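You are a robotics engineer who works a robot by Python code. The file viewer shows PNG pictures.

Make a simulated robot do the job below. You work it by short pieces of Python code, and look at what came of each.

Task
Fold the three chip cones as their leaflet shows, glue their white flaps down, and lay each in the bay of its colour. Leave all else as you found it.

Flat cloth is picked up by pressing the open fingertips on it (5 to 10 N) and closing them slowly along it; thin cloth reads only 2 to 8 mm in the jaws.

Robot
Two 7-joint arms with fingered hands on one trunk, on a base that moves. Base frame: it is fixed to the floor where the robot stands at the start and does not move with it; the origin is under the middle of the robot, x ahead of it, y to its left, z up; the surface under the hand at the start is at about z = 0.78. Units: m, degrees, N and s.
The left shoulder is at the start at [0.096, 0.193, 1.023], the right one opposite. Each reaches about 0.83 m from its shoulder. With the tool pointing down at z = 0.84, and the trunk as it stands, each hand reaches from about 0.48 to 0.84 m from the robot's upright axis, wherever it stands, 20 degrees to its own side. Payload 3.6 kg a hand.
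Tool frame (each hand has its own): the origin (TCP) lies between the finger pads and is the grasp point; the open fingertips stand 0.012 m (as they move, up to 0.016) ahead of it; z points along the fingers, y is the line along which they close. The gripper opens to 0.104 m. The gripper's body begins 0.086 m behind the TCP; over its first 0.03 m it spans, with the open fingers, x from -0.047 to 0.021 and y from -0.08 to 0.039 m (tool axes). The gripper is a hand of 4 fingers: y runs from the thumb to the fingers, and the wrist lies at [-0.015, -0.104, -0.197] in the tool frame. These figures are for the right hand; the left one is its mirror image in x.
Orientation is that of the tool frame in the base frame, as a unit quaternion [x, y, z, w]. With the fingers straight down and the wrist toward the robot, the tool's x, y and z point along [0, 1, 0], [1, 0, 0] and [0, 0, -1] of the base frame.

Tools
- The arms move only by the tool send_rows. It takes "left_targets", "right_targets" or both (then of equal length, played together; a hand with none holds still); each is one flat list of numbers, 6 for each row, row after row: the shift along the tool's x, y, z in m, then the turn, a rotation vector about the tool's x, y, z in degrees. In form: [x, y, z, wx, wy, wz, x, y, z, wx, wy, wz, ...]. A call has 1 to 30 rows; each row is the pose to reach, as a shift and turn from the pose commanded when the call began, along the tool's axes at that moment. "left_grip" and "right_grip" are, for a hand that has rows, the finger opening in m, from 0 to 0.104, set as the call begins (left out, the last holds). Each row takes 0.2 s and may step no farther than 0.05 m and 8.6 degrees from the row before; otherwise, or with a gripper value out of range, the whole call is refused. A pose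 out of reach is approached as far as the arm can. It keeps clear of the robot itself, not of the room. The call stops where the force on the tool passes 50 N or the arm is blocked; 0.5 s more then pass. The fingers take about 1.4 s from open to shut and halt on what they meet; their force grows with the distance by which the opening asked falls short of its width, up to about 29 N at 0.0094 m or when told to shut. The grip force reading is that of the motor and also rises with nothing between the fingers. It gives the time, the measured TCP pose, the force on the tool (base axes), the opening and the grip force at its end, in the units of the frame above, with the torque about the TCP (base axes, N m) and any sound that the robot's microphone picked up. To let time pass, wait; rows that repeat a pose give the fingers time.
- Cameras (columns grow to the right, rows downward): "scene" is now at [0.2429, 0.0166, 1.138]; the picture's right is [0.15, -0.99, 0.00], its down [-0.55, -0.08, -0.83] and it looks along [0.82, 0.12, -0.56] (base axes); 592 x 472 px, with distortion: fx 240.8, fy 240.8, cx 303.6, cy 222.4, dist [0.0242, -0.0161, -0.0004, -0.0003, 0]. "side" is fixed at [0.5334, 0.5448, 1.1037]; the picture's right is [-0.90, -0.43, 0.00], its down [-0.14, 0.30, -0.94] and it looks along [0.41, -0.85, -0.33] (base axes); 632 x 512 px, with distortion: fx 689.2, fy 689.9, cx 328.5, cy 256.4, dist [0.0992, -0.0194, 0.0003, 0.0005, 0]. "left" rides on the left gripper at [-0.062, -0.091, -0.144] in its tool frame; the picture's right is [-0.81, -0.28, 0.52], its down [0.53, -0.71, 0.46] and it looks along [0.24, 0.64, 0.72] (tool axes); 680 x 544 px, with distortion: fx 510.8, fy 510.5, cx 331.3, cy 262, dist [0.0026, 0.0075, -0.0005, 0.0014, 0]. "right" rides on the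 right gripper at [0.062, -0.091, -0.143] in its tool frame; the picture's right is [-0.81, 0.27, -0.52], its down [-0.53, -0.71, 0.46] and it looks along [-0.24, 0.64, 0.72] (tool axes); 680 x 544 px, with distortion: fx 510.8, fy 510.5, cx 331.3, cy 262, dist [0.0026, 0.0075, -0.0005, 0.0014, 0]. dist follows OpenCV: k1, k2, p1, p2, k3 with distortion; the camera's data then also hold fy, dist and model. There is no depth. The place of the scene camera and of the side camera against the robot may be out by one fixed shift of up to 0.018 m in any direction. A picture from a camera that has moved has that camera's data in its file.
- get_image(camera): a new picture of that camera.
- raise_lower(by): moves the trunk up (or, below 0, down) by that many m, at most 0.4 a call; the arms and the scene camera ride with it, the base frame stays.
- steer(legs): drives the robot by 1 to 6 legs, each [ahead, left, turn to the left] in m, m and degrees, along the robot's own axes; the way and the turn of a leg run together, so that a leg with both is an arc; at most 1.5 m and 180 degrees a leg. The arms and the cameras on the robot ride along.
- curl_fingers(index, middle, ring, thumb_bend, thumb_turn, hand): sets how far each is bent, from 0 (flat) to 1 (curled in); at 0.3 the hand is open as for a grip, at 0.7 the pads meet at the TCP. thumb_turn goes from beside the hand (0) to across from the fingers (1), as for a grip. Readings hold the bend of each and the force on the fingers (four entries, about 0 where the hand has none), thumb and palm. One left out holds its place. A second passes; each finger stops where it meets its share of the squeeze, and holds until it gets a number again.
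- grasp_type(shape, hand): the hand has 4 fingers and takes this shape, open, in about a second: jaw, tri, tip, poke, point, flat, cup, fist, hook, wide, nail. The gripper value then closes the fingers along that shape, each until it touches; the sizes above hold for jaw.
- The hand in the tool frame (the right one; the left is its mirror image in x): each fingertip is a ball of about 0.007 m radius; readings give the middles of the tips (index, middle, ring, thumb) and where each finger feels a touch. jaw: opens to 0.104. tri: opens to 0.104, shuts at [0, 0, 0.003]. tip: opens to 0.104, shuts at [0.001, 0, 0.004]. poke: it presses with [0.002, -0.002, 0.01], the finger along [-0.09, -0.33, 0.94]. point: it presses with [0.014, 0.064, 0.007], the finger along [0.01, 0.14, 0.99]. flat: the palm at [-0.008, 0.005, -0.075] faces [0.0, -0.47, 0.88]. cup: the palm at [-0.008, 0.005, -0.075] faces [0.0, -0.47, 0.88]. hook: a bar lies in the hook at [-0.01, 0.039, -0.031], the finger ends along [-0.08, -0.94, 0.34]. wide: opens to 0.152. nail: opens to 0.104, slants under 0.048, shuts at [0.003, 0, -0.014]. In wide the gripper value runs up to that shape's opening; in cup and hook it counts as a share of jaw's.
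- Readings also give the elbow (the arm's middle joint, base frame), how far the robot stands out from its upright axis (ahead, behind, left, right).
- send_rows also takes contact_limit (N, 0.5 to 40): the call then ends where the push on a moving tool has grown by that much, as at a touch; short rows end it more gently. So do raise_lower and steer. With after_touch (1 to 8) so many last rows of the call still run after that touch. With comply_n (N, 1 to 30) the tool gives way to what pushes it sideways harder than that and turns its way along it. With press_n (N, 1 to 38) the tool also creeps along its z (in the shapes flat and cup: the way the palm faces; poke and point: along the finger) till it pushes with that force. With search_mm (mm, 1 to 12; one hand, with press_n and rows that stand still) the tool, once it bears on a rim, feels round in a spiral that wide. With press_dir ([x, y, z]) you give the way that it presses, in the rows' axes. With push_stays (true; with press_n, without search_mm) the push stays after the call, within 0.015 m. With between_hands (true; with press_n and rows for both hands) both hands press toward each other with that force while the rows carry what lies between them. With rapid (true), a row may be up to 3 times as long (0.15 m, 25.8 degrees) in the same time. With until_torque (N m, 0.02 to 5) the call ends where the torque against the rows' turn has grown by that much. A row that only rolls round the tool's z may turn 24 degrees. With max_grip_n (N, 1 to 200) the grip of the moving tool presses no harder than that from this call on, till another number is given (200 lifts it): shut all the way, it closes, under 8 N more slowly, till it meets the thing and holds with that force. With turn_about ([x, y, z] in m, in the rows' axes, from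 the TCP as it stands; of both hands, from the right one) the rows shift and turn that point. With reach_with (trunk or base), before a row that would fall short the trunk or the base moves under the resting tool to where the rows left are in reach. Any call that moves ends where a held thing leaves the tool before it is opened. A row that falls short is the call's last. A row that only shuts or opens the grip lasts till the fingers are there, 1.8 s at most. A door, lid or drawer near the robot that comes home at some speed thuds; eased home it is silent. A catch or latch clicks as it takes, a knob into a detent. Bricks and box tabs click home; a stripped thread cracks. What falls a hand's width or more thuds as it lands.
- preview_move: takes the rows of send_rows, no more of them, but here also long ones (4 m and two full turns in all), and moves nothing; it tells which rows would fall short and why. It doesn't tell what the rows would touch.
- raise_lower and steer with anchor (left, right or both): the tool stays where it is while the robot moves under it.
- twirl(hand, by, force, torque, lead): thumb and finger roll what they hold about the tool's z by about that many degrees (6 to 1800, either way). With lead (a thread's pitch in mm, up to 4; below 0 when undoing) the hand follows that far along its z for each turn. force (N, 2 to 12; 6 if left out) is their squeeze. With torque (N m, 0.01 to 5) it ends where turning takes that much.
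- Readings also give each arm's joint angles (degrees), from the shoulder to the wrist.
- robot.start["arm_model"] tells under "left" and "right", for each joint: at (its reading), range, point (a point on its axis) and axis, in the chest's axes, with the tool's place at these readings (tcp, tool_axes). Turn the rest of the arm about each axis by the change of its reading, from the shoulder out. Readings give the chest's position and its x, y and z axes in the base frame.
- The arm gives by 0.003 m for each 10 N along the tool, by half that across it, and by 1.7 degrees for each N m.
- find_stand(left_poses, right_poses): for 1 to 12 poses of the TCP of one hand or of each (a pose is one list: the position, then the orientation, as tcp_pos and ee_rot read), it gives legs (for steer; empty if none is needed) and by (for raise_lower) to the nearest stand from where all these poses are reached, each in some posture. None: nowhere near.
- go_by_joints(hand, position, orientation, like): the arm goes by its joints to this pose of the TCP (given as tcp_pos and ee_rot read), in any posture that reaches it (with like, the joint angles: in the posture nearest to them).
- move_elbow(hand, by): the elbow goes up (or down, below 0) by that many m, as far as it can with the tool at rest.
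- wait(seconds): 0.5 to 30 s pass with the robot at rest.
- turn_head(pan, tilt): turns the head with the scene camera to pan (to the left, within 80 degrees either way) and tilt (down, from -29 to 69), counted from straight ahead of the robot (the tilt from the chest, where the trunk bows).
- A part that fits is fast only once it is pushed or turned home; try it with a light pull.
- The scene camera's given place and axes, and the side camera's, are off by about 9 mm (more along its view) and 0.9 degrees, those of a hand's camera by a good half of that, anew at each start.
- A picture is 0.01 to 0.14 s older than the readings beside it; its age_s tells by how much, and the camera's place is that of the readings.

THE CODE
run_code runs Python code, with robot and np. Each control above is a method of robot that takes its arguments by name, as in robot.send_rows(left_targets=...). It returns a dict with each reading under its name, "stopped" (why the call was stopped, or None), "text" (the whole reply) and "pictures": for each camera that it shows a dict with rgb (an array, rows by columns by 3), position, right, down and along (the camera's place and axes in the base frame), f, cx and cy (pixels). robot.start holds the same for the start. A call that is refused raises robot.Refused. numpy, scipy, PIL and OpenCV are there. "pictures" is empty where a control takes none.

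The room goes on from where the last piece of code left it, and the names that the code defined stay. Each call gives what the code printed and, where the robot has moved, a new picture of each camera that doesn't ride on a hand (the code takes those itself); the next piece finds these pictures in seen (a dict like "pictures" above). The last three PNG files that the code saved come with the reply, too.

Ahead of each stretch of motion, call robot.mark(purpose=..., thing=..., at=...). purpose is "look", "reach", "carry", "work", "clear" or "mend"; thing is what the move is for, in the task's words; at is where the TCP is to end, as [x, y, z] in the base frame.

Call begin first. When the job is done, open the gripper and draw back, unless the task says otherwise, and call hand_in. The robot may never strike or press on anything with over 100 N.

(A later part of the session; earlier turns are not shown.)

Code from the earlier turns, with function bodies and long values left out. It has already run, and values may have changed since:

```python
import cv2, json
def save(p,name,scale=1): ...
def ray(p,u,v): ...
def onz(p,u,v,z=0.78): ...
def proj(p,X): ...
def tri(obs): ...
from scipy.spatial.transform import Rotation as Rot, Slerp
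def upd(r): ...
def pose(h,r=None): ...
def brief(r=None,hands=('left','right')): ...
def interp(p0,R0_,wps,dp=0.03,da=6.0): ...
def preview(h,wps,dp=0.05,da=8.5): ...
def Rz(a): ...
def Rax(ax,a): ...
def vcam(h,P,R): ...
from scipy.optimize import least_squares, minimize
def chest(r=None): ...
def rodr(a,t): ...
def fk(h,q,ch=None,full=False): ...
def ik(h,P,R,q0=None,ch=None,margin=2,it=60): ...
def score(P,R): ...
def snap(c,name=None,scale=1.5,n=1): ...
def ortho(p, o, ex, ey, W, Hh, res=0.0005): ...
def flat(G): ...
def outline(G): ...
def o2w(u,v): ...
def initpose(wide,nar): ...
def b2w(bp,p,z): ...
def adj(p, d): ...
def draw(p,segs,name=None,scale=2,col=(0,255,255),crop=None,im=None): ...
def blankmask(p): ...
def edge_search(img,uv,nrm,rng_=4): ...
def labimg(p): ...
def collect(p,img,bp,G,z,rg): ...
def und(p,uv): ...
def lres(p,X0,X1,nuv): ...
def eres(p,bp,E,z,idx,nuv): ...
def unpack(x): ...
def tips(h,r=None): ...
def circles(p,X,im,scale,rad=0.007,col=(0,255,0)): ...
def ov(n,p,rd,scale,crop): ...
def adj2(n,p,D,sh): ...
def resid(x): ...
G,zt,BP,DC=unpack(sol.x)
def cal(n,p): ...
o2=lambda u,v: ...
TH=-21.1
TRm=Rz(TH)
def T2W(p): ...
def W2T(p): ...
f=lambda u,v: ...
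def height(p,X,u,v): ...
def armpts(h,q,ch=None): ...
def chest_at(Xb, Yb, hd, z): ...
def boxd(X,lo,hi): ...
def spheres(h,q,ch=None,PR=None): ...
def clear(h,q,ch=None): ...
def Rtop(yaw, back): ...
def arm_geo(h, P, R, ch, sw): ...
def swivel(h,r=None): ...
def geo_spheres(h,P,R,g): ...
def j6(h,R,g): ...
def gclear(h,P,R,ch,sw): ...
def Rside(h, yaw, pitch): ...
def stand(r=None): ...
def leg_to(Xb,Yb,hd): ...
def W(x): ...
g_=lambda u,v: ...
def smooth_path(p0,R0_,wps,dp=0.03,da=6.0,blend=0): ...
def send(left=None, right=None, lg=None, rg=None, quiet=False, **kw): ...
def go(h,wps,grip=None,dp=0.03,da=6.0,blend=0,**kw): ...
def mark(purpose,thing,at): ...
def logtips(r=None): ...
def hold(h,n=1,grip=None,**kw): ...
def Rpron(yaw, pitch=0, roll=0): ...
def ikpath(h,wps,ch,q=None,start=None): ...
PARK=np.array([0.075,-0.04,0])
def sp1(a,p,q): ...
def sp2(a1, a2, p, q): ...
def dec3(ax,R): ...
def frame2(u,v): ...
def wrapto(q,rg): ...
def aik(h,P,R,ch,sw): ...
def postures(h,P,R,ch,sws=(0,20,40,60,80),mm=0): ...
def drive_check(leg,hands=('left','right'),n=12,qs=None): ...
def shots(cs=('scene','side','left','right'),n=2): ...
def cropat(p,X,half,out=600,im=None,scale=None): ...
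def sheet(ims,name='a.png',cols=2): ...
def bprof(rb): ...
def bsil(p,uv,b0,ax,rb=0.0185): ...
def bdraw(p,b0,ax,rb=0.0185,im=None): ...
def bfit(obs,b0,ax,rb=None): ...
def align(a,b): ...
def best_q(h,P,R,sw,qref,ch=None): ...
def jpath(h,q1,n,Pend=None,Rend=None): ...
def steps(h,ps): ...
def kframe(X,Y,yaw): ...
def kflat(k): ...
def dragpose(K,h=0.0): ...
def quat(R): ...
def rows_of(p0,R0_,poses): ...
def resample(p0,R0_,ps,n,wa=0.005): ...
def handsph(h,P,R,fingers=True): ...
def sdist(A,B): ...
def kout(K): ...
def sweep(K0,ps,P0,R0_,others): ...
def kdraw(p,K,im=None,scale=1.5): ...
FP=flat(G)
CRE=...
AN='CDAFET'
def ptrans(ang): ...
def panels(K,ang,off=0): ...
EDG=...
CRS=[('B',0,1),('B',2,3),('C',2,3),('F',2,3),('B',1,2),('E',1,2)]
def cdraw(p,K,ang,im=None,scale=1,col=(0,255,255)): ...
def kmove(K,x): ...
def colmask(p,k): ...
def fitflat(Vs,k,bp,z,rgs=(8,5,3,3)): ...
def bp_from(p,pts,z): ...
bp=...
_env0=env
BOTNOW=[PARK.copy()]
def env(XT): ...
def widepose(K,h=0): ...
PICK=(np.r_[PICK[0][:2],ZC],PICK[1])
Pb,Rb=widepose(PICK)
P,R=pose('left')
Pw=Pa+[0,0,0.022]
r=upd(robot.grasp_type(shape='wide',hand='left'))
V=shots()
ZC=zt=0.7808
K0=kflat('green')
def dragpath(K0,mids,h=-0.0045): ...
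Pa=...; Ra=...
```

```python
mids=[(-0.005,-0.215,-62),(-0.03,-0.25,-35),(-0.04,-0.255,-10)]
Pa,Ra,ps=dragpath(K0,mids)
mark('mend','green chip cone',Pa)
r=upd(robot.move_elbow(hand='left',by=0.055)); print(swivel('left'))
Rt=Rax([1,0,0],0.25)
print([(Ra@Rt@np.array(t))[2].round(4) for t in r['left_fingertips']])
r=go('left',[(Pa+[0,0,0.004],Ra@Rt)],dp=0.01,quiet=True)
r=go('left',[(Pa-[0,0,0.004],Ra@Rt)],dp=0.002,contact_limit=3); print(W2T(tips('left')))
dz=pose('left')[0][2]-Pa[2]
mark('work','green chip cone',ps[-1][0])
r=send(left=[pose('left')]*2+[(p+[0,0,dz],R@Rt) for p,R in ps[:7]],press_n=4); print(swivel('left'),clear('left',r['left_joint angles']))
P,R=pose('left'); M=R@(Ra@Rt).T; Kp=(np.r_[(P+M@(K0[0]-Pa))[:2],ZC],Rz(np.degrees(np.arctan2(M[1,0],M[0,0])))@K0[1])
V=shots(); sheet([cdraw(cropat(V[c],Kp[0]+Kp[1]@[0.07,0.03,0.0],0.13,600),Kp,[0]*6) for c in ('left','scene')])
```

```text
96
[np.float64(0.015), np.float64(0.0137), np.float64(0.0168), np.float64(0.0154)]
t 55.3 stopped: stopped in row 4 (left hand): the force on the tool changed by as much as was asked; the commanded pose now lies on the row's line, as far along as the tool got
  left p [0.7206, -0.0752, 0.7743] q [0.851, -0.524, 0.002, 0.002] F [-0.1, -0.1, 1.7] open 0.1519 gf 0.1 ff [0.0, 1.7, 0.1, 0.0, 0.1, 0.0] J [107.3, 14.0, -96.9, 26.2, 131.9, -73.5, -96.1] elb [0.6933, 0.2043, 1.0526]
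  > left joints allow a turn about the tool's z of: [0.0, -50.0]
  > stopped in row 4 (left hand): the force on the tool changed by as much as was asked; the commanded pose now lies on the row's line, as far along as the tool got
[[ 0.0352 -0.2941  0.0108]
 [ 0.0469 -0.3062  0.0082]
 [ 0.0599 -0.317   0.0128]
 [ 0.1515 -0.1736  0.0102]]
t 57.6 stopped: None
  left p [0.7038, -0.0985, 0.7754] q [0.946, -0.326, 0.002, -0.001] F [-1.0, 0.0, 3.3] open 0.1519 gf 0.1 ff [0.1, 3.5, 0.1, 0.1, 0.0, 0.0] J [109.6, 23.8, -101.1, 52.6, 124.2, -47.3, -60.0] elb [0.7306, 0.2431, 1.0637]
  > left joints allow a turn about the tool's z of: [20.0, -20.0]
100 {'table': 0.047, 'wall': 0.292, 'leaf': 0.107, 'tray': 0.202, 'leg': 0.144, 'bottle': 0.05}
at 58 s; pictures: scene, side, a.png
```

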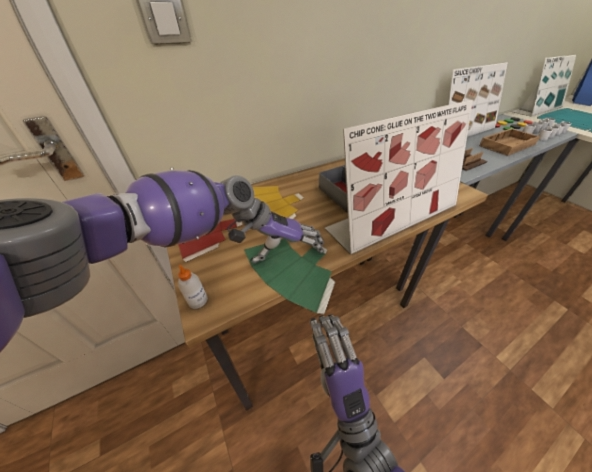

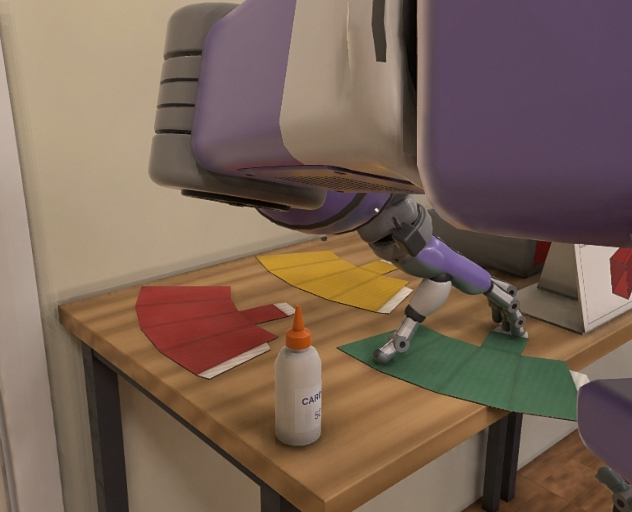

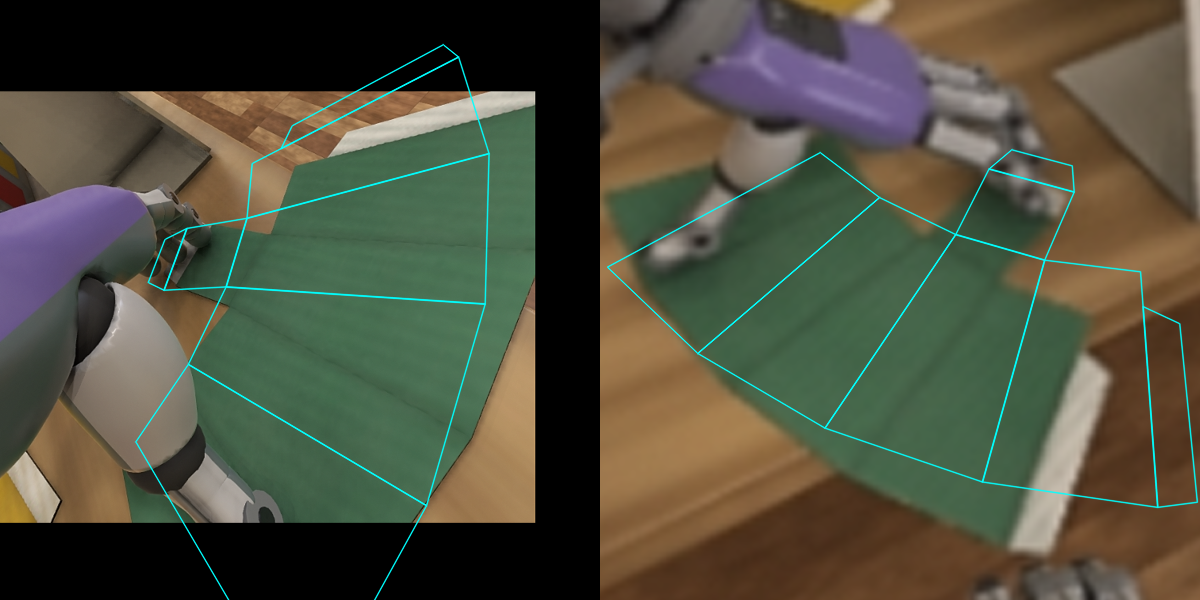

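```python
print(W2T(tips('left')),r['left_fingertips'])
c=cropat(V['scene'],Kp[0]+Kp[1]@[0.07,0.03,0.0],0.13,600)
bp=bp_from(c,[(FP['F'][3],(410,548)),(FP['A'][1],(489,318)),(FP['B'][1],(403,282)),(FP['B'][2],(322,236)),(FP['D'][3],(7,195))],ZC)
BP['green']=fitflat([V['left'],V['scene'],V['side']],'green',bp,ZC)
K0=kflat('green'); print('tips in cone frame',(tips('left')-K0[0])@K0[1])
P,R=pose('left'); tm=tips('left')[1]
Rn=R@Rax([1,0,0],-0.9); Pn=tm+Rn@R.T@(P-tm); print((Pn+Rn@np.array(r['left_fingertips'][3]))[2]-tips('left')[3][2])
mark('work','green chip cone',Pn)
r=send(left=[(Pn,Rn)]*3,press_n=5); print(W2T(tips('left')))
```

```text
[[ 0.0582 -0.3421  0.0115]
 [ 0.0749 -0.3478  0.0099]
 [ 0.0904 -0.3522  0.0134]
 [ 0.1122 -0.1835  0.0117]] [[-0.0057, 0.0832, -0.0154], [0.0119, 0.0838, -0.0137], [0.028, 0.0835, -0.0172], [-0.0003, -0.0842, -0.015]]
scale 0.985795406389902
fit 133 101 0.93 [ 0.0108 -0.1957  0.0018] -67.78978449328304
tips in cone frame [[ 0.1535 -0.0114  0.0097]
 [ 0.165   0.0019  0.0081]
 [ 0.175   0.0145  0.0116]
 [ 0.027   0.0985  0.0099]]
-0.0026389643053565948
t 58.7 stopped: None
  left p [0.7048, -0.0986, 0.7745] q [0.945, -0.326, 0.0, 0.008] F [-0.4, 0.3, 6.3] open 0.1519 gf 0.0 ff [0.1, 3.6, 0.1, 0.0, 1.5, 0.0] J [108.9, 24.1, -100.1, 52.4, 124.7, -47.1, -61.2] elb [0.7339, 0.2458, 1.061]
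  > left joints allow a turn about the tool's z of: [20.0, -20.0]
[[ 0.0592 -0.3415  0.0121]
 [ 0.0772 -0.3461  0.0094]
 [ 0.0914 -0.3516  0.0141]
 [ 0.1132 -0.183   0.0092]]
at 59 s; pictures: scene, side
```

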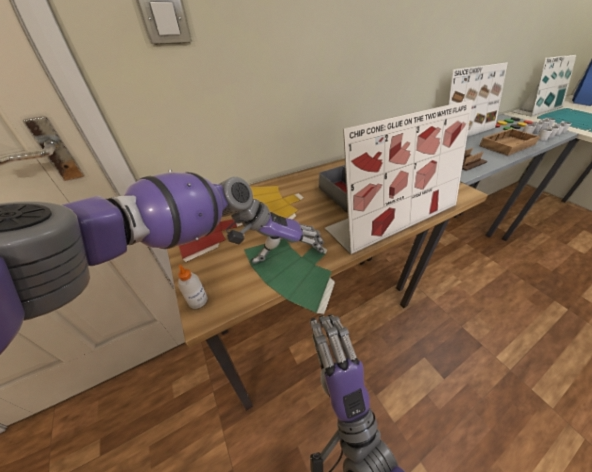

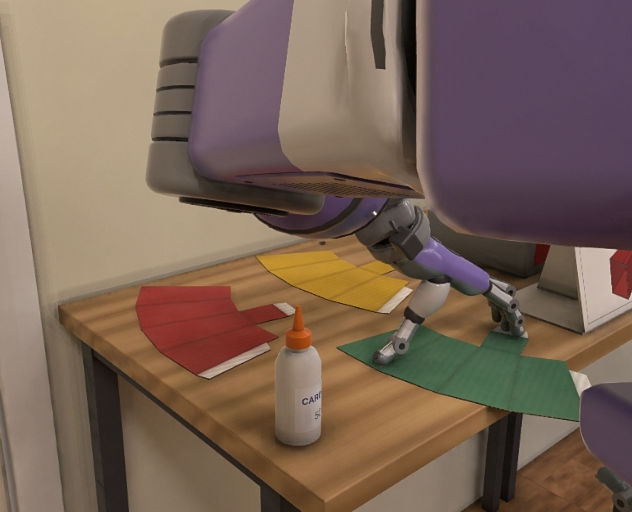

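```python
PICK=(np.r_[PICK[0][:2],ZC],PICK[1]); K0=kflat('green')
def apose(K): return K[0]+K[1]@np.array([0.028,-0.068,-0.0007]),K[1]@Rz(42)@np.array([[0,1,0],[0,0,1],[1,0,0.]]).T
Pa,Ra=apose(K0); Pb,Rb=apose(PICK); print(W2T(Pa),W2T(Pb))
ps=smooth_path(Pa,Ra,[(Pb,Rb)],0.01,4); print(sweep(K0,ps,Pa,Ra,['red','yellow']))
print(preview('right',[(Pa,Ra),(Pb,Rb)])['text'])
mark('mend','green chip cone',Pa)
P,R=pose('left'); pr=interp(*pose('right'),[(Pa,Ra,7)]); pl=interp(P,R,[(P+[0,0,0.07],R,5)])
r=send(left=pl,right=pr); print(W2T(tips('right')),r['right_fingertips'],r['right_bend']); logtips()
V=shots(); sheet([cdraw(cropat(V[c],Pa,0.08,600),K0,[0]*6) for c in ('left','scene','right','side')])
```

```text
[-0.0416 -0.2473  0.0011] [-0.0242 -0.3168  0.0011]
({'red': 0.065, 'yellow': 0.035, 'bottle': 0.038, 'leaf': 0.042}, np.float64(-0.04))
right hand would fall short: row 9 (row 9: the arm is stretched; short by 0.011 m and 8.0 degrees; the last pose is in reach with the trunk moved by -0.1 m; with reach_with the robot looks for a place from which the rows are in reach)
right fingertips at the last pose, as now bent (base frame): [[0.583, -0.102, 0.808], [0.586, -0.119, 0.808], [0.585, -0.135, 0.808], [0.583, -0.108, 0.753]]
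t 60.6 stopped: None
  left p [0.7044, -0.0993, 0.8399] q [0.946, -0.325, 0.0, 0.003] F [-0.6, 0.4, -0.2] open 0.1516 gf 0.0 ff [0.0, 0.1, 0.0, 0.0, 0.0, 0.0] J [117.1, 27.2, -101.7, 59.9, 123.8, -50.1, -53.4] elb [0.7466, 0.2549, 1.1023]
  right p [0.588, -0.0378, 0.7815] q [0.657, 0.26, 0.262, 0.658] F [-0.5, -0.4, 0.3] open 0.0402 gf 0.1 ff [0.0, 0.1, 0.0, 0.1, 0.1, 0.0] J [37.7, 2.9, -43.3, 62.6, 33.4, 67.8, -30.0] elb [0.2004, 0.1693, 0.8172]
  > left joints allow a turn about the tool's z of: [20.0, -30.0]
  > right joints allow a turn about the tool's z of: [80.0, -290.0]
[[-0.0359 -0.2457  0.0296]
 [-0.043  -0.2604  0.0294]
 [-0.0543 -0.2735  0.0282]
 [-0.0387 -0.2505 -0.0256]] [[0.0058, 0.0271, 0.004], [-0.0105, 0.0269, 0.0039], [-0.0272, 0.0258, -0.0006], [0.0002, -0.0281, 0.0034]] [0.54, 0.55, 0.55, 0.53, 1.0]
at 61 s; pictures: scene, side, a.png
```

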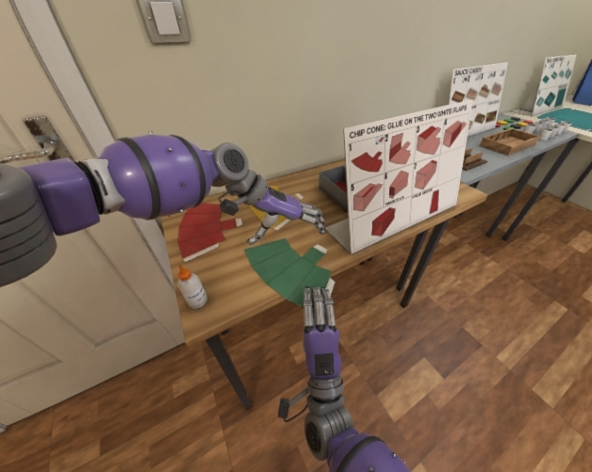

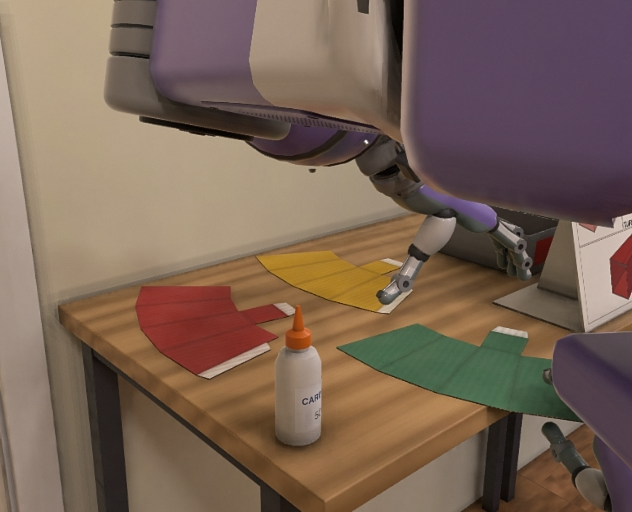

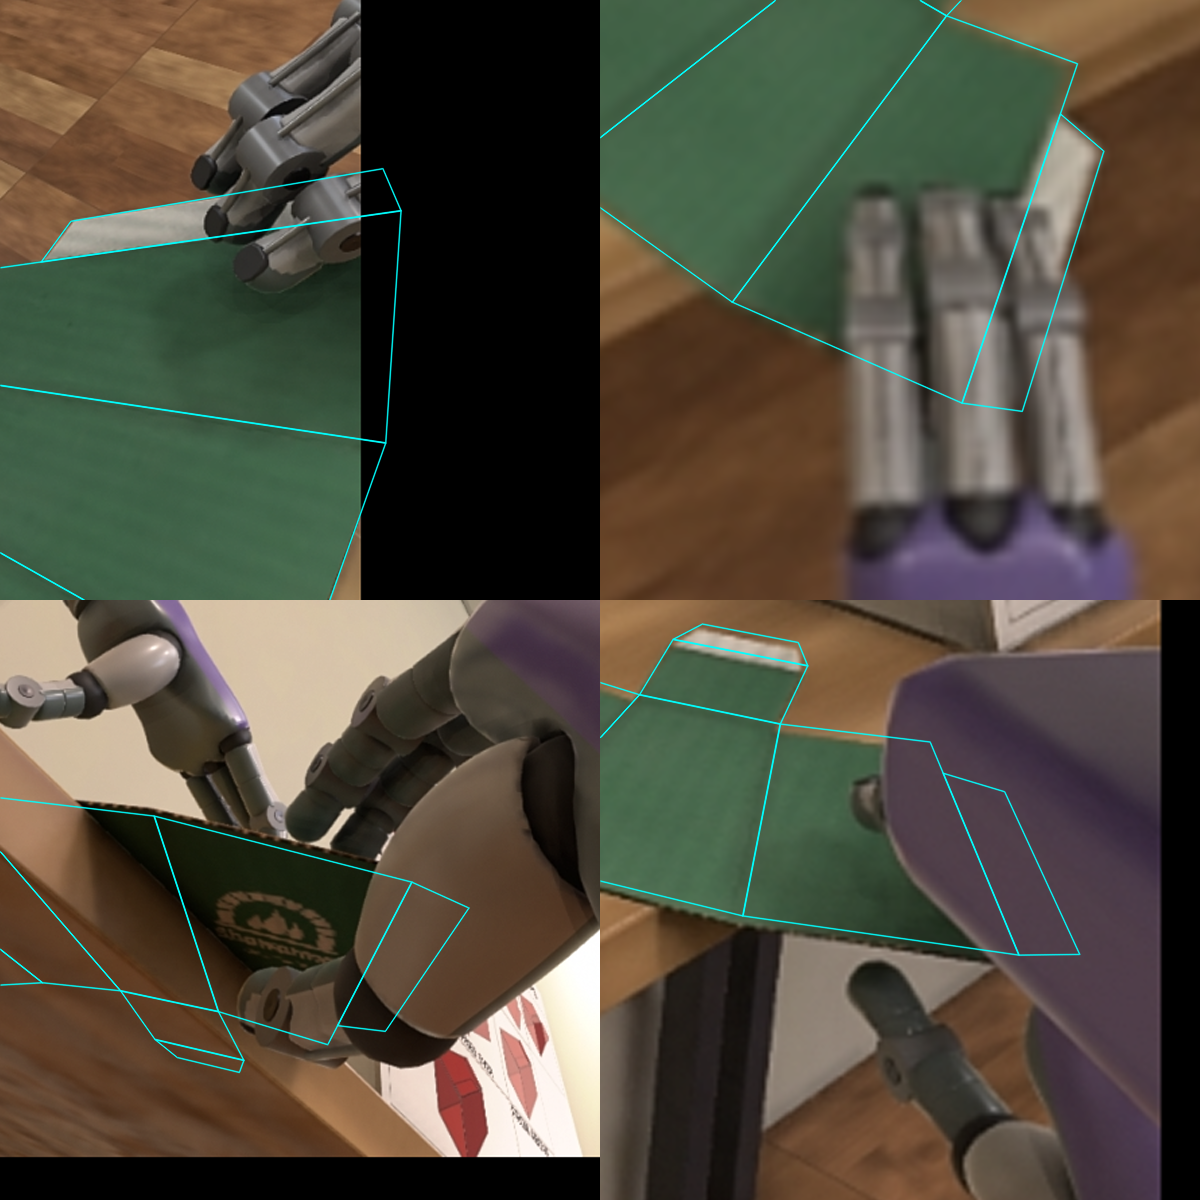

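```python
PICK=kframe(-0.039,-0.222,-25); PICK=(np.r_[PICK[0][:2],ZC],PICK[1])
Pb,Rb=apose(PICK); print(W2T(Pb))
ps=smooth_path(Pa,Ra,[(Pb,Rb)],0.01,4); print(sweep(K0,ps,Pa,Ra,['red','yellow']))
t=preview('right',[(Pa,Ra),(Pb,Rb)])['text']; print(t)
if t.startswith('every'):
    mark('mend','green chip cone',Pb)
    r=send(right=[(Pa,Ra)]*5,rg=0.0,max_grip_n=12); print(r['right_fingertips'],r['right_bend']); logtips()
    r=send(right=ps); print(r['right_fingertips'])
    V=shots(); sheet([cdraw(cropat(V[c],PICK[0]+PICK[1]@[0.05,0,0],0.12,600),PICK,[0]*6) for c in ('left','scene','right','side')])
```

```text
[-0.0424 -0.2955  0.0011]
({'red': 0.066, 'yellow': 0.037, 'bottle': 0.037, 'leaf': 0.042}, np.float64(-0.042))
every row is in reach
right fingertips at the last pose, as now bent (base frame): [[0.576, -0.075, 0.807], [0.575, -0.092, 0.807], [0.57, -0.108, 0.807], [0.575, -0.081, 0.752]]
t 62.1 stopped: None
  right p [0.5903, -0.0362, 0.779] q [0.658, 0.257, 0.259, 0.659] F [0.9, 0.1, 0.1] open 0.0067 gf 0.0 ff [0.0, 0.0, 0.0, 0.1, 0.0, 0.1] J [37.8, 2.3, -43.2, 61.9, 33.3, 68.2, -30.4] elb [0.2058, 0.1691, 0.8203]
  > right joints allow a turn about the tool's z of: [80.0, -290.0]
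[[0.0062, 0.0078, 0.0044], [-0.0109, 0.0067, 0.0044], [-0.0267, 0.0079, 0.0006], [0.0006, -0.0138, 0.0027]] [0.69, 0.7, 0.7, 0.65, 1.0]
t 64.9 stopped: None
  right p [0.571, -0.081, 0.7818] q [0.517, 0.486, 0.48, 0.516] F [-0.3, 0.7, 1.2] open 0.0 gf 11.9 ff [7.1, 3.5, 2.2, 0.0, 11.7, 0.1] J [59.5, 18.5, -60.9, 44.8, 22.7, 77.2, 20.7] elb [0.1901, 0.0437, 0.8667]
  > right joints allow a turn about the tool's z of: [90.0, -160.0]
[[0.007, 0.0022, 0.0047], [-0.0117, 0.0018, 0.0045], [-0.0287, 0.001, 0.0003], [0.0001, -0.0089, 0.0038]]
at 65 s; pictures: scene, side, a.png
```

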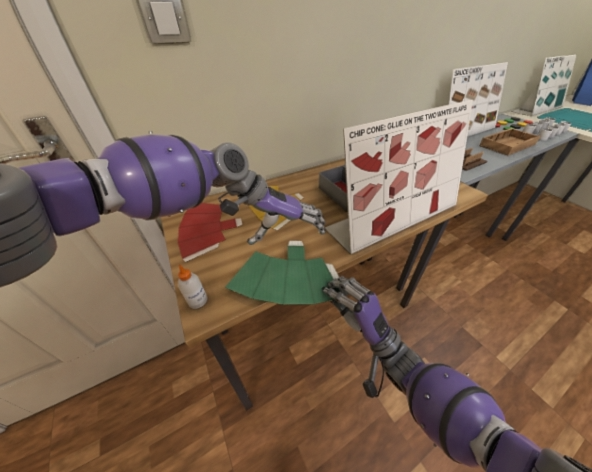

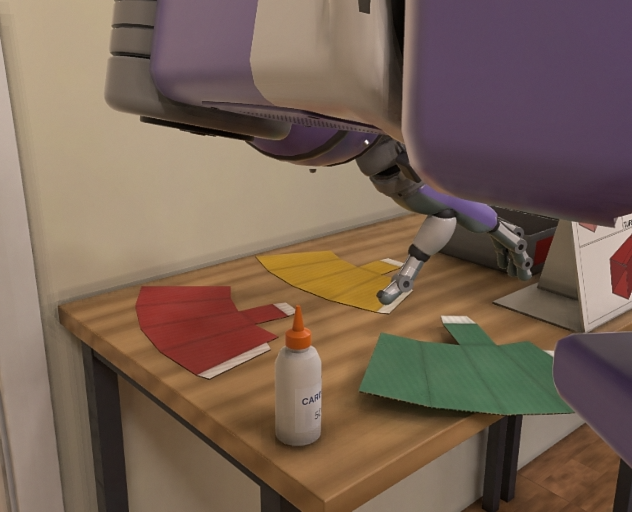

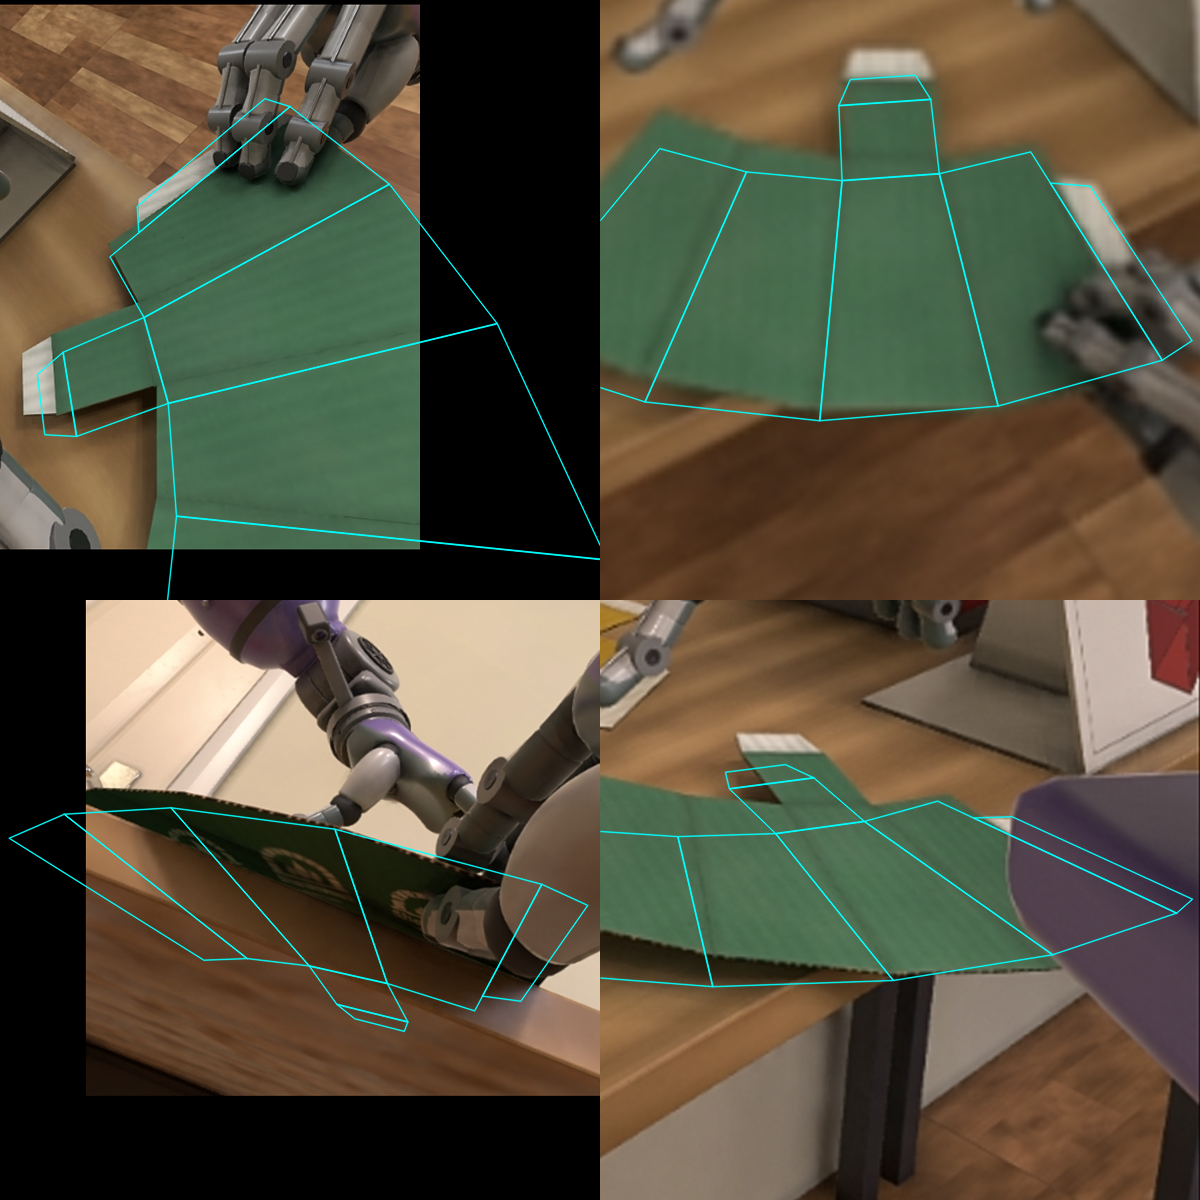

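```python
def occluded(o,X,Pn,skip):
    d=X-o
    for k,Q in Pn.items():
        if k in skip: continue
        n=np.cross(Q[2]-Q[0],Q[3]-Q[1]); den=d@n
        if abs(den)<1e-12: continue
        t=(Q[0]-o)@n/den
        if t<=0 or (1-t)*np.linalg.norm(d)<0.004: continue
        Y=o+t*d; s=np.array([np.cross(Q[(i+1)%4]-Q[i],Y-Q[i])@n for i in range(4)])
        if (s>0).all() or (s<0).all(): return True
    return False
def whitemask(p):
    hsv=cv2.cvtColor(cv2.GaussianBlur(p['rgb'].astype(np.uint8),(3,3),0),cv2.COLOR_RGB2HSV).astype(int); return (hsv[...,1]<70)&(hsv[...,2]>110)
def cfit(Vs,k,K,ang,free='CDAFET',rgs=(0.006,0.004,0.002,0.002),sa=15,sp=0.01,sr=0.15,verbose=True):
    ang=np.array(ang,float); fi=[AN.index(c) for c in free]; K0_,a0=K,ang.copy()
    dat=[(p,labimg(p),colmask(p,k),whitemask(p)) for p in Vs]; x=np.zeros(6+len(fi))
    def un(x):
        a=a0.copy(); a[fi]+=np.degrees(x[6:]); return kmove(K0_,x),a
    for rg in rgs:
        Pn=panels(*un(x)); OB=[]
        for p,img,m,wm in dat:
            ob=[]
            for ei,(q,i,j) in enumerate(EDG+CRS):
                a,b=Pn[q][i],Pn[q][j]; z=(np.array([a,b])-p['position'])@p['along']
                if z.min()<0.04: continue
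                cen=Pn[q].mean(0); A,B_,Cc=proj(p,[a,b,cen]); Ln=np.linalg.norm(B_-A)
                if Ln<7 or Ln>3000: continue
                t=(B_-A)/Ln; n=np.array([t[1],-t[0]]); n*=np.sign(n@(Cc-A)) or 1
                px=float(np.clip(rg*p['f']/z.mean(),2.5,16)); ss=np.linspace(0.15,0.85,int(np.clip(Ln/7,2,8))); Xs=a+(b-a)*ss[:,None]
                for X,uv in zip(Xs,proj(p,Xs)):
                    if occluded(p['position'],X,Pn,(q,)): continue
                    e=edge_search(img,uv,n,px)
                    if e is None: continue
                    pi,po=(e+2.5*n).round().astype(int),(e-2.5*n).round().astype(int)
                    if min(pi.min(),po.min())<0 or max(pi[0],po[0])>=m.shape[1] or max(pi[1],po[1])>=m.shape[0]: continue
                    ci,co=m[pi[1],pi[0]],m[po[1],po[0]]
                    if ei>=len(EDG):
                        if not (ci or co): continue
                        if q not in 'FE' and abs(un(x)[1][AN.index({('B',0):'A',('B',2):'C',('C',2):'D',('B',1):'E'}[(q,i)])])<25: continue
                    elif not (ci or (q in 'FT' and wm[pi[1],pi[0]])): continue
                    ob.append((ei,*e))
            if ob: ob=np.array(ob); OB.append((p,ob[:,0].astype(int),und(p,ob[:,1:]),ob[:,1:]))
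        def res(x):
            Pn=panels(*un(x),off=-0.0005); E=np.array([[Pn[q][i],Pn[q][j]] for q,i,j in EDG+CRS]); o=[]
            for p,ii,nuv,_ in OB:
                z=(K0_[0]-p['position'])@p['along']; s=np.hypot(0.5,0.0008*p['f']/z); o.append(lres(p,E[ii,0],E[ii,1],nuv)/s)
            return np.concatenate(o+[x[:3]/sp,x[3:6]/sr,np.degrees(x[6:])/sa])
        s=least_squares(res,x,loss='cauchy',f_scale=1.0 if rg<0.003 else 2.5,x_scale=np.r_[[.001]*3,[.02]*(len(x)-3)]); x=s.x
    K,a=un(x); sd_=np.sqrt(np.diag(np.linalg.pinv(s.jac.T@s.jac)))
    if verbose: print('fit',[len(o[1]) for o in OB],'inl',(abs(s.fun)<1.5).mean().round(2),'ang',dict(zip(AN,a.round(1).tolist())),'sd',np.degrees(sd_[3:]).round(1))
    return K,a
KP=np.array([[0,1,0],[0,0,1],[1,0,0.]]).T
def inhand(K,h='right'):
    P,R=pose(h); return (P-K[0])@K[1],Rot.from_matrix(KP@R.T@K[1]).as_euler('ZYX',degrees=True).round(1)
def show(V,K,ang,cs=('left','scene','right','side'),half=0.11,c=(0.06,0,0.02),out=600,name='a.png',cols=2,raw=False):
    ims=[cropat(V[q],K[0]+K[1]@np.array(c),half,out) for q in cs]
    sheet([x['rgb'] if raw else cdraw(x,K,ang) for x in ims],name,cols)
P,R=pose('right'); Mx=Rax(R[:,0],-4)@Rax(R[:,2],2)
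K=(P+Mx@(PICK[0]-P),Mx@PICK[1])
K,ang=cfit(list(V.values()),'green',K,np.zeros(6),rgs=(0.012,0.008,0.004,0.002,0.002),sa=4)
print(W2T(K[0]),Rot.from_matrix(TRm.T@K[1]).as_euler('ZYX',degrees=True),'normal in tool',K[1][:,2]@R,'plane y',(K[0]-P)@K[1][:,2])
show(V,K,ang)
```

```text
fit [23, 7, 68, 4] inl 1.0 ang {'C': -0.4, 'D': 0.8, 'A': 1.1, 'F': 1.2, 'E': 1.3, 'T': -0.1} sd [0.6 0.9 0.3 1.6 3.2 1.7 3.4 1.4 2.8]
[-0.0407 -0.223   0.0045] [-25.8238  -4.5242   7.2136] normal in tool [-0.0434  0.9878 -0.1497] plane y -0.0041972737929455725
at 65 s; pictures: a.png
```

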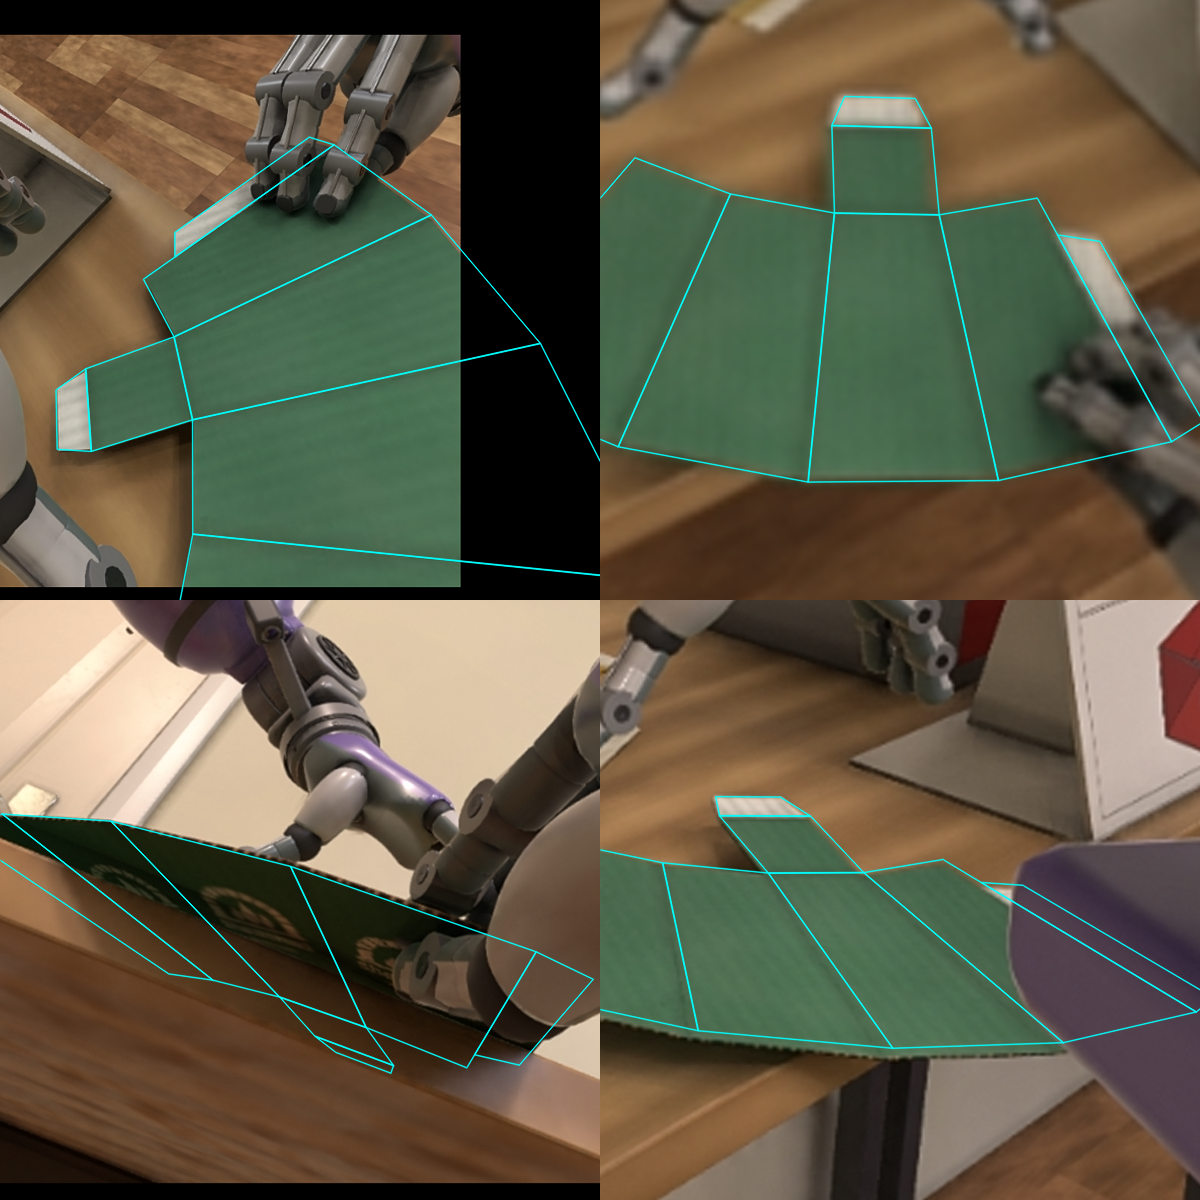

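```python
for c in V:
    uv=proj(V[c],K[0]+K[1]@np.array([0.03,0.0,0]))[0].round().astype(int); hsv=cv2.cvtColor(V[c]['rgb'],cv2.COLOR_RGB2HSV)
    if 0<=uv[0]<hsv.shape[1] and 0<=uv[1]<hsv.shape[0]: print(c,hsv[uv[1],uv[0]])
def flatten(K): return np.r_[K[0][:2],ZC],Rz(np.degrees(np.arctan2(K[1][1,0],K[1][0,0])))
def bpose(K,d=0.017,e2=0.007): return K[0]+K[1]@np.array([d,e2,0.002]),K[1]@Rax([0,1,0],9)@KP
Kf=flatten(K); Pb,Rb=bpose(Kf)
P,R=pose('right'); Rl_=align(K[1][:,2],np.array([0,0,1.]))@R
mark('mend','green chip cone',Pb)
r=send(right=[(P,Rot.from_matrix(np.array([R,Rl_])).mean().as_matrix()),(P+[0,0,0.001],Rl_)],quiet=True)
P,R=pose('right')
r=send(right=[(P,R)]*3+interp(P,R,[(Pb-Kf[1][:,0]*0.004,Rb)],0.012,6),rg=0.03); logtips()
V=shots(); BP['green']=fitflat([V['left'],V['scene'],V['side']],'green',[*Kf[0][:2],np.arctan2(Kf[1][1,0],Kf[1][0,0])],ZC,(5,3,3)); K=kflat('green'); print(inhand(K)); show(V,K,np.zeros(6),half=0.08,c=(0.03,0,0))
```

```text
scene [ 65  83 104]
side [ 64  74 110]
left [ 68  88 107]
right [ 27 175  32]
t 69.4 stopped: None
  right p [0.6124, -0.0176, 0.7822] q [0.709, 0.281, 0.236, 0.602] F [-0.7, 0.9, -0.8] open 0.0277 gf 0.0 ff [0.0, 0.1, 0.0, 0.0, 0.0, 0.0] J [31.5, -0.2, -39.0, 74.0, 34.1, 51.7, -37.6] elb [0.1987, 0.202, 0.8143]
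  > right joints allow a turn about the tool's z of: [50.0, -280.0]
fit 139 121 0.59 [-0.0413 -0.2224  0.0018] -25.311946767617542
(array([0.0131, 0.0071, 0.0014]), array([ 0.5, -9.4,  0.1]))
at 69 s; pictures: scene, side, a.png
```

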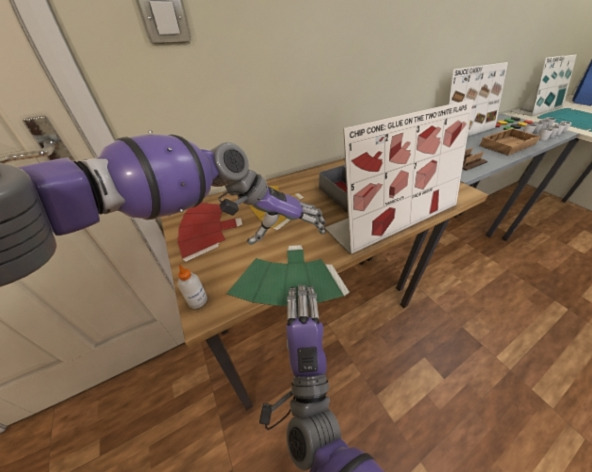

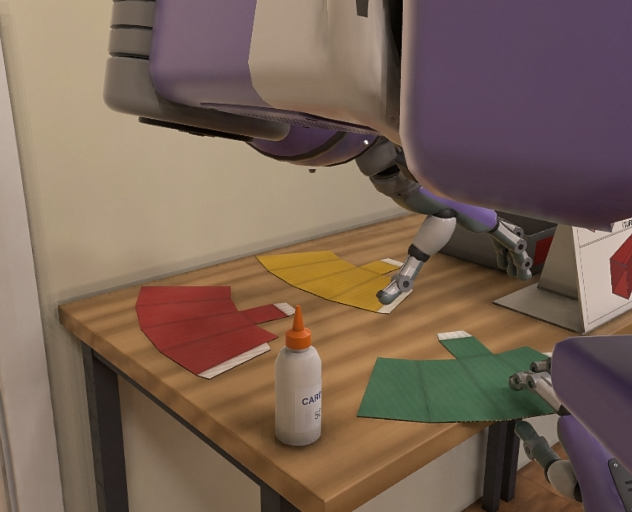

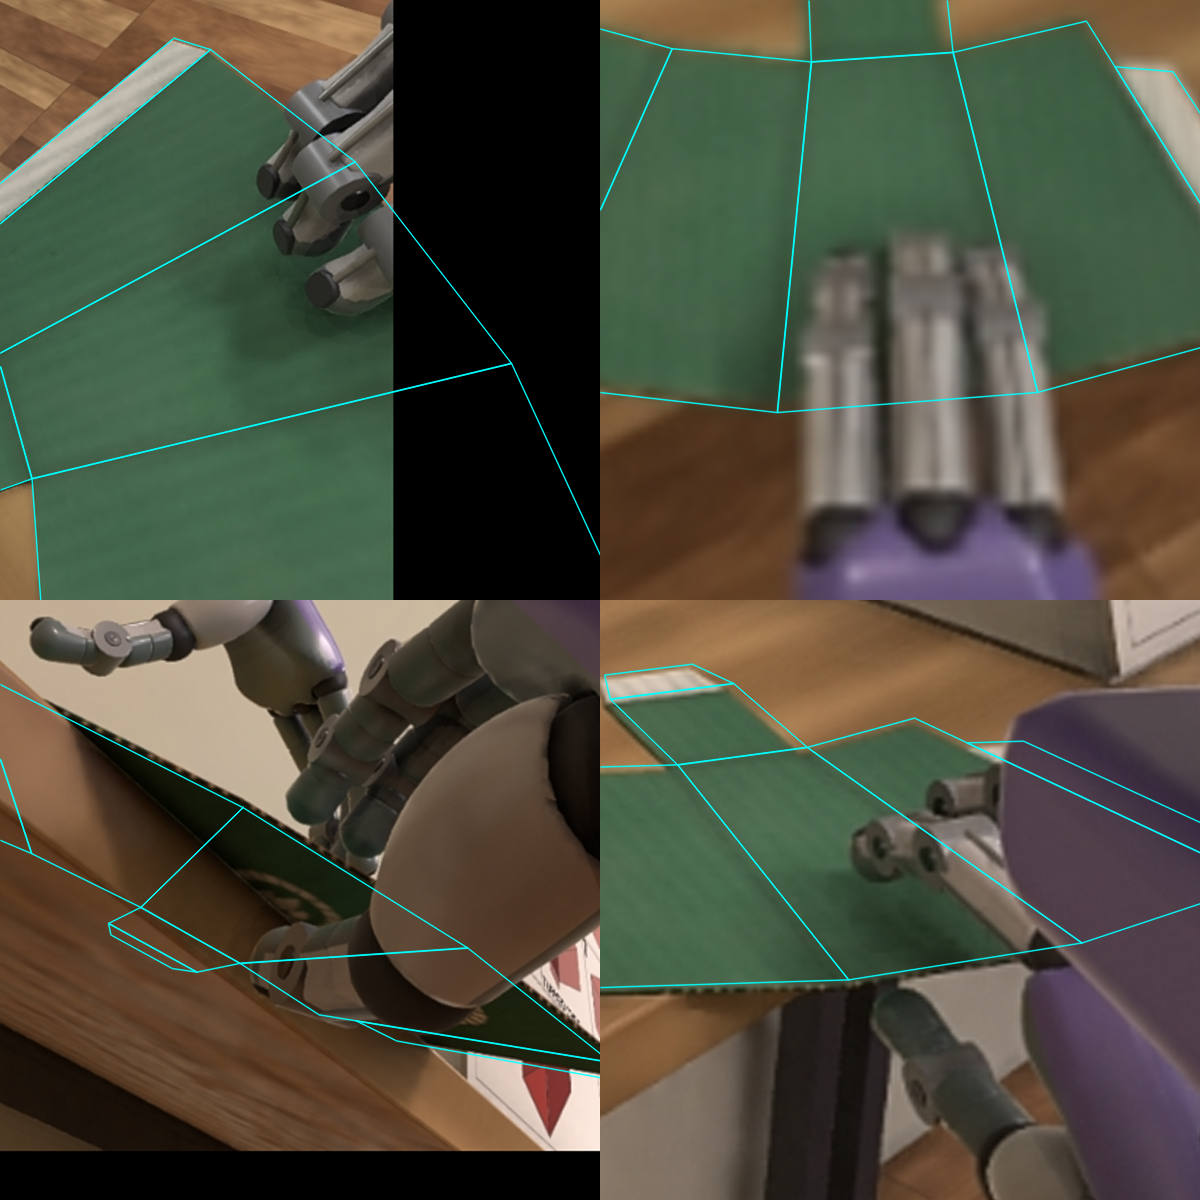

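```python
def colmask(p,k):
    hsv=cv2.cvtColor(cv2.GaussianBlur(p['rgb'].astype(np.uint8),(3,3),0),cv2.COLOR_RGB2HSV).astype(int); h,s,v=hsv[...,0],hsv[...,1],hsv[...,2]
    return dict(green=((h>48)&(h<80)&(s>55))|((h>=25)&(h<80)&(s>120)&(v<70)),red=((h<5)|(h>172))&(s>130),yellow=(h>=19)&(h<32)&(s>170))[k]
Pb,Rb=bpose(K)
mark('reach','green chip cone',Pb)
r=send(right=[(Pb,Rb)]*8,rg=0.0,max_grip_n=22); print(r['right_fingertips'],r['right_bend']); logtips()
r=upd(robot.curl_fingers(hand='left',index=0.0,middle=1.0,ring=1.0,thumb_bend=0.75,thumb_turn=0.8)); brief(); print(r['left_fingertips'],r['left_bend'],r['right_fingertips']); logtips()
V=shots(); K,ang=cfit(list(V.values()),'green',K,np.zeros(6),sa=3); print(inhand(K))
P,R=pose('left'); sheet([cropat(V[c],P+R@[0,0.03,-0.05],0.1,600) for c in ('left','scene','right','side')]); show(V,K,ang,name='b.png',half=0.08,c=(0.03,0,0))
```

```text
t 71.5 stopped: None
  right p [0.6138, -0.0224, 0.783] q [0.704, 0.281, 0.242, 0.605] F [-0.2, 0.0, 2.3] open 0.0 gf 21.6 ff [14.3, 5.1, 4.5, 0.1, 21.5, 0.0] J [32.6, -0.1, -39.3, 72.7, 33.9, 52.6, -36.3] elb [0.2043, 0.1991, 0.8156]
  > right joints allow a turn about the tool's z of: [50.0, -280.0]
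[[0.0056, 0.0049, 0.0046], [-0.0109, 0.0037, 0.0024], [-0.0281, 0.002, 0.0009], [-0.0002, -0.0058, 0.0031]] [0.69, 0.71, 0.71, 0.7, 1.0]
t 72.7 stopped: None
  left p [0.7042, -0.0992, 0.8398] q [0.946, -0.325, 0.0, 0.003] F [-0.3, -0.4, -0.4] open 0.1389 gf 0.1 ff [0.0, 0.1, 0.1, 0.0, 0.1, 0.0] J [117.2, 27.2, -101.7, 60.0, 123.8, -50.1, -53.4] elb [0.7466, 0.2549, 1.1023]
  right p [0.6139, -0.0224, 0.7829] q [0.704, 0.282, 0.243, 0.605] F [0.5, -0.7, 1.5] open 0.0 gf 22.0 ff [14.3, 4.7, 4.9, 0.0, 21.7, 0.0] J [32.7, -0.1, -39.4, 72.7, 33.9, 52.6, -36.3] elb [0.2014, 0.1962, 0.8175]
[[-0.0113, 0.0897, -0.0187], [0.0109, 0.0738, -0.0087], [0.0338, 0.0718, -0.0113], [-0.0065, -0.062, 0.0]] [0.07, 0.22, 0.21, 0.19, 1.0] [[0.0056, 0.0049, 0.0046], [-0.0094, 0.0045, 0.0033], [-0.0281, 0.002, 0.0009], [-0.0002, -0.0058, 0.0031]]
fit [43, 62, 86, 8] inl 0.98 ang {'C': 0.5, 'D': 0.3, 'A': 5.2, 'F': 1.1, 'E': 0.5, 'T': -0.0} sd [0.6 0.7 0.2 1.3 1.4 1.6 2.6 0.8 2.1]
(array([0.0164, 0.0049, 0.0036]), array([  0.1, -11.6,   4.3]))
at 73 s; pictures: scene, side, a.png, b.png
```

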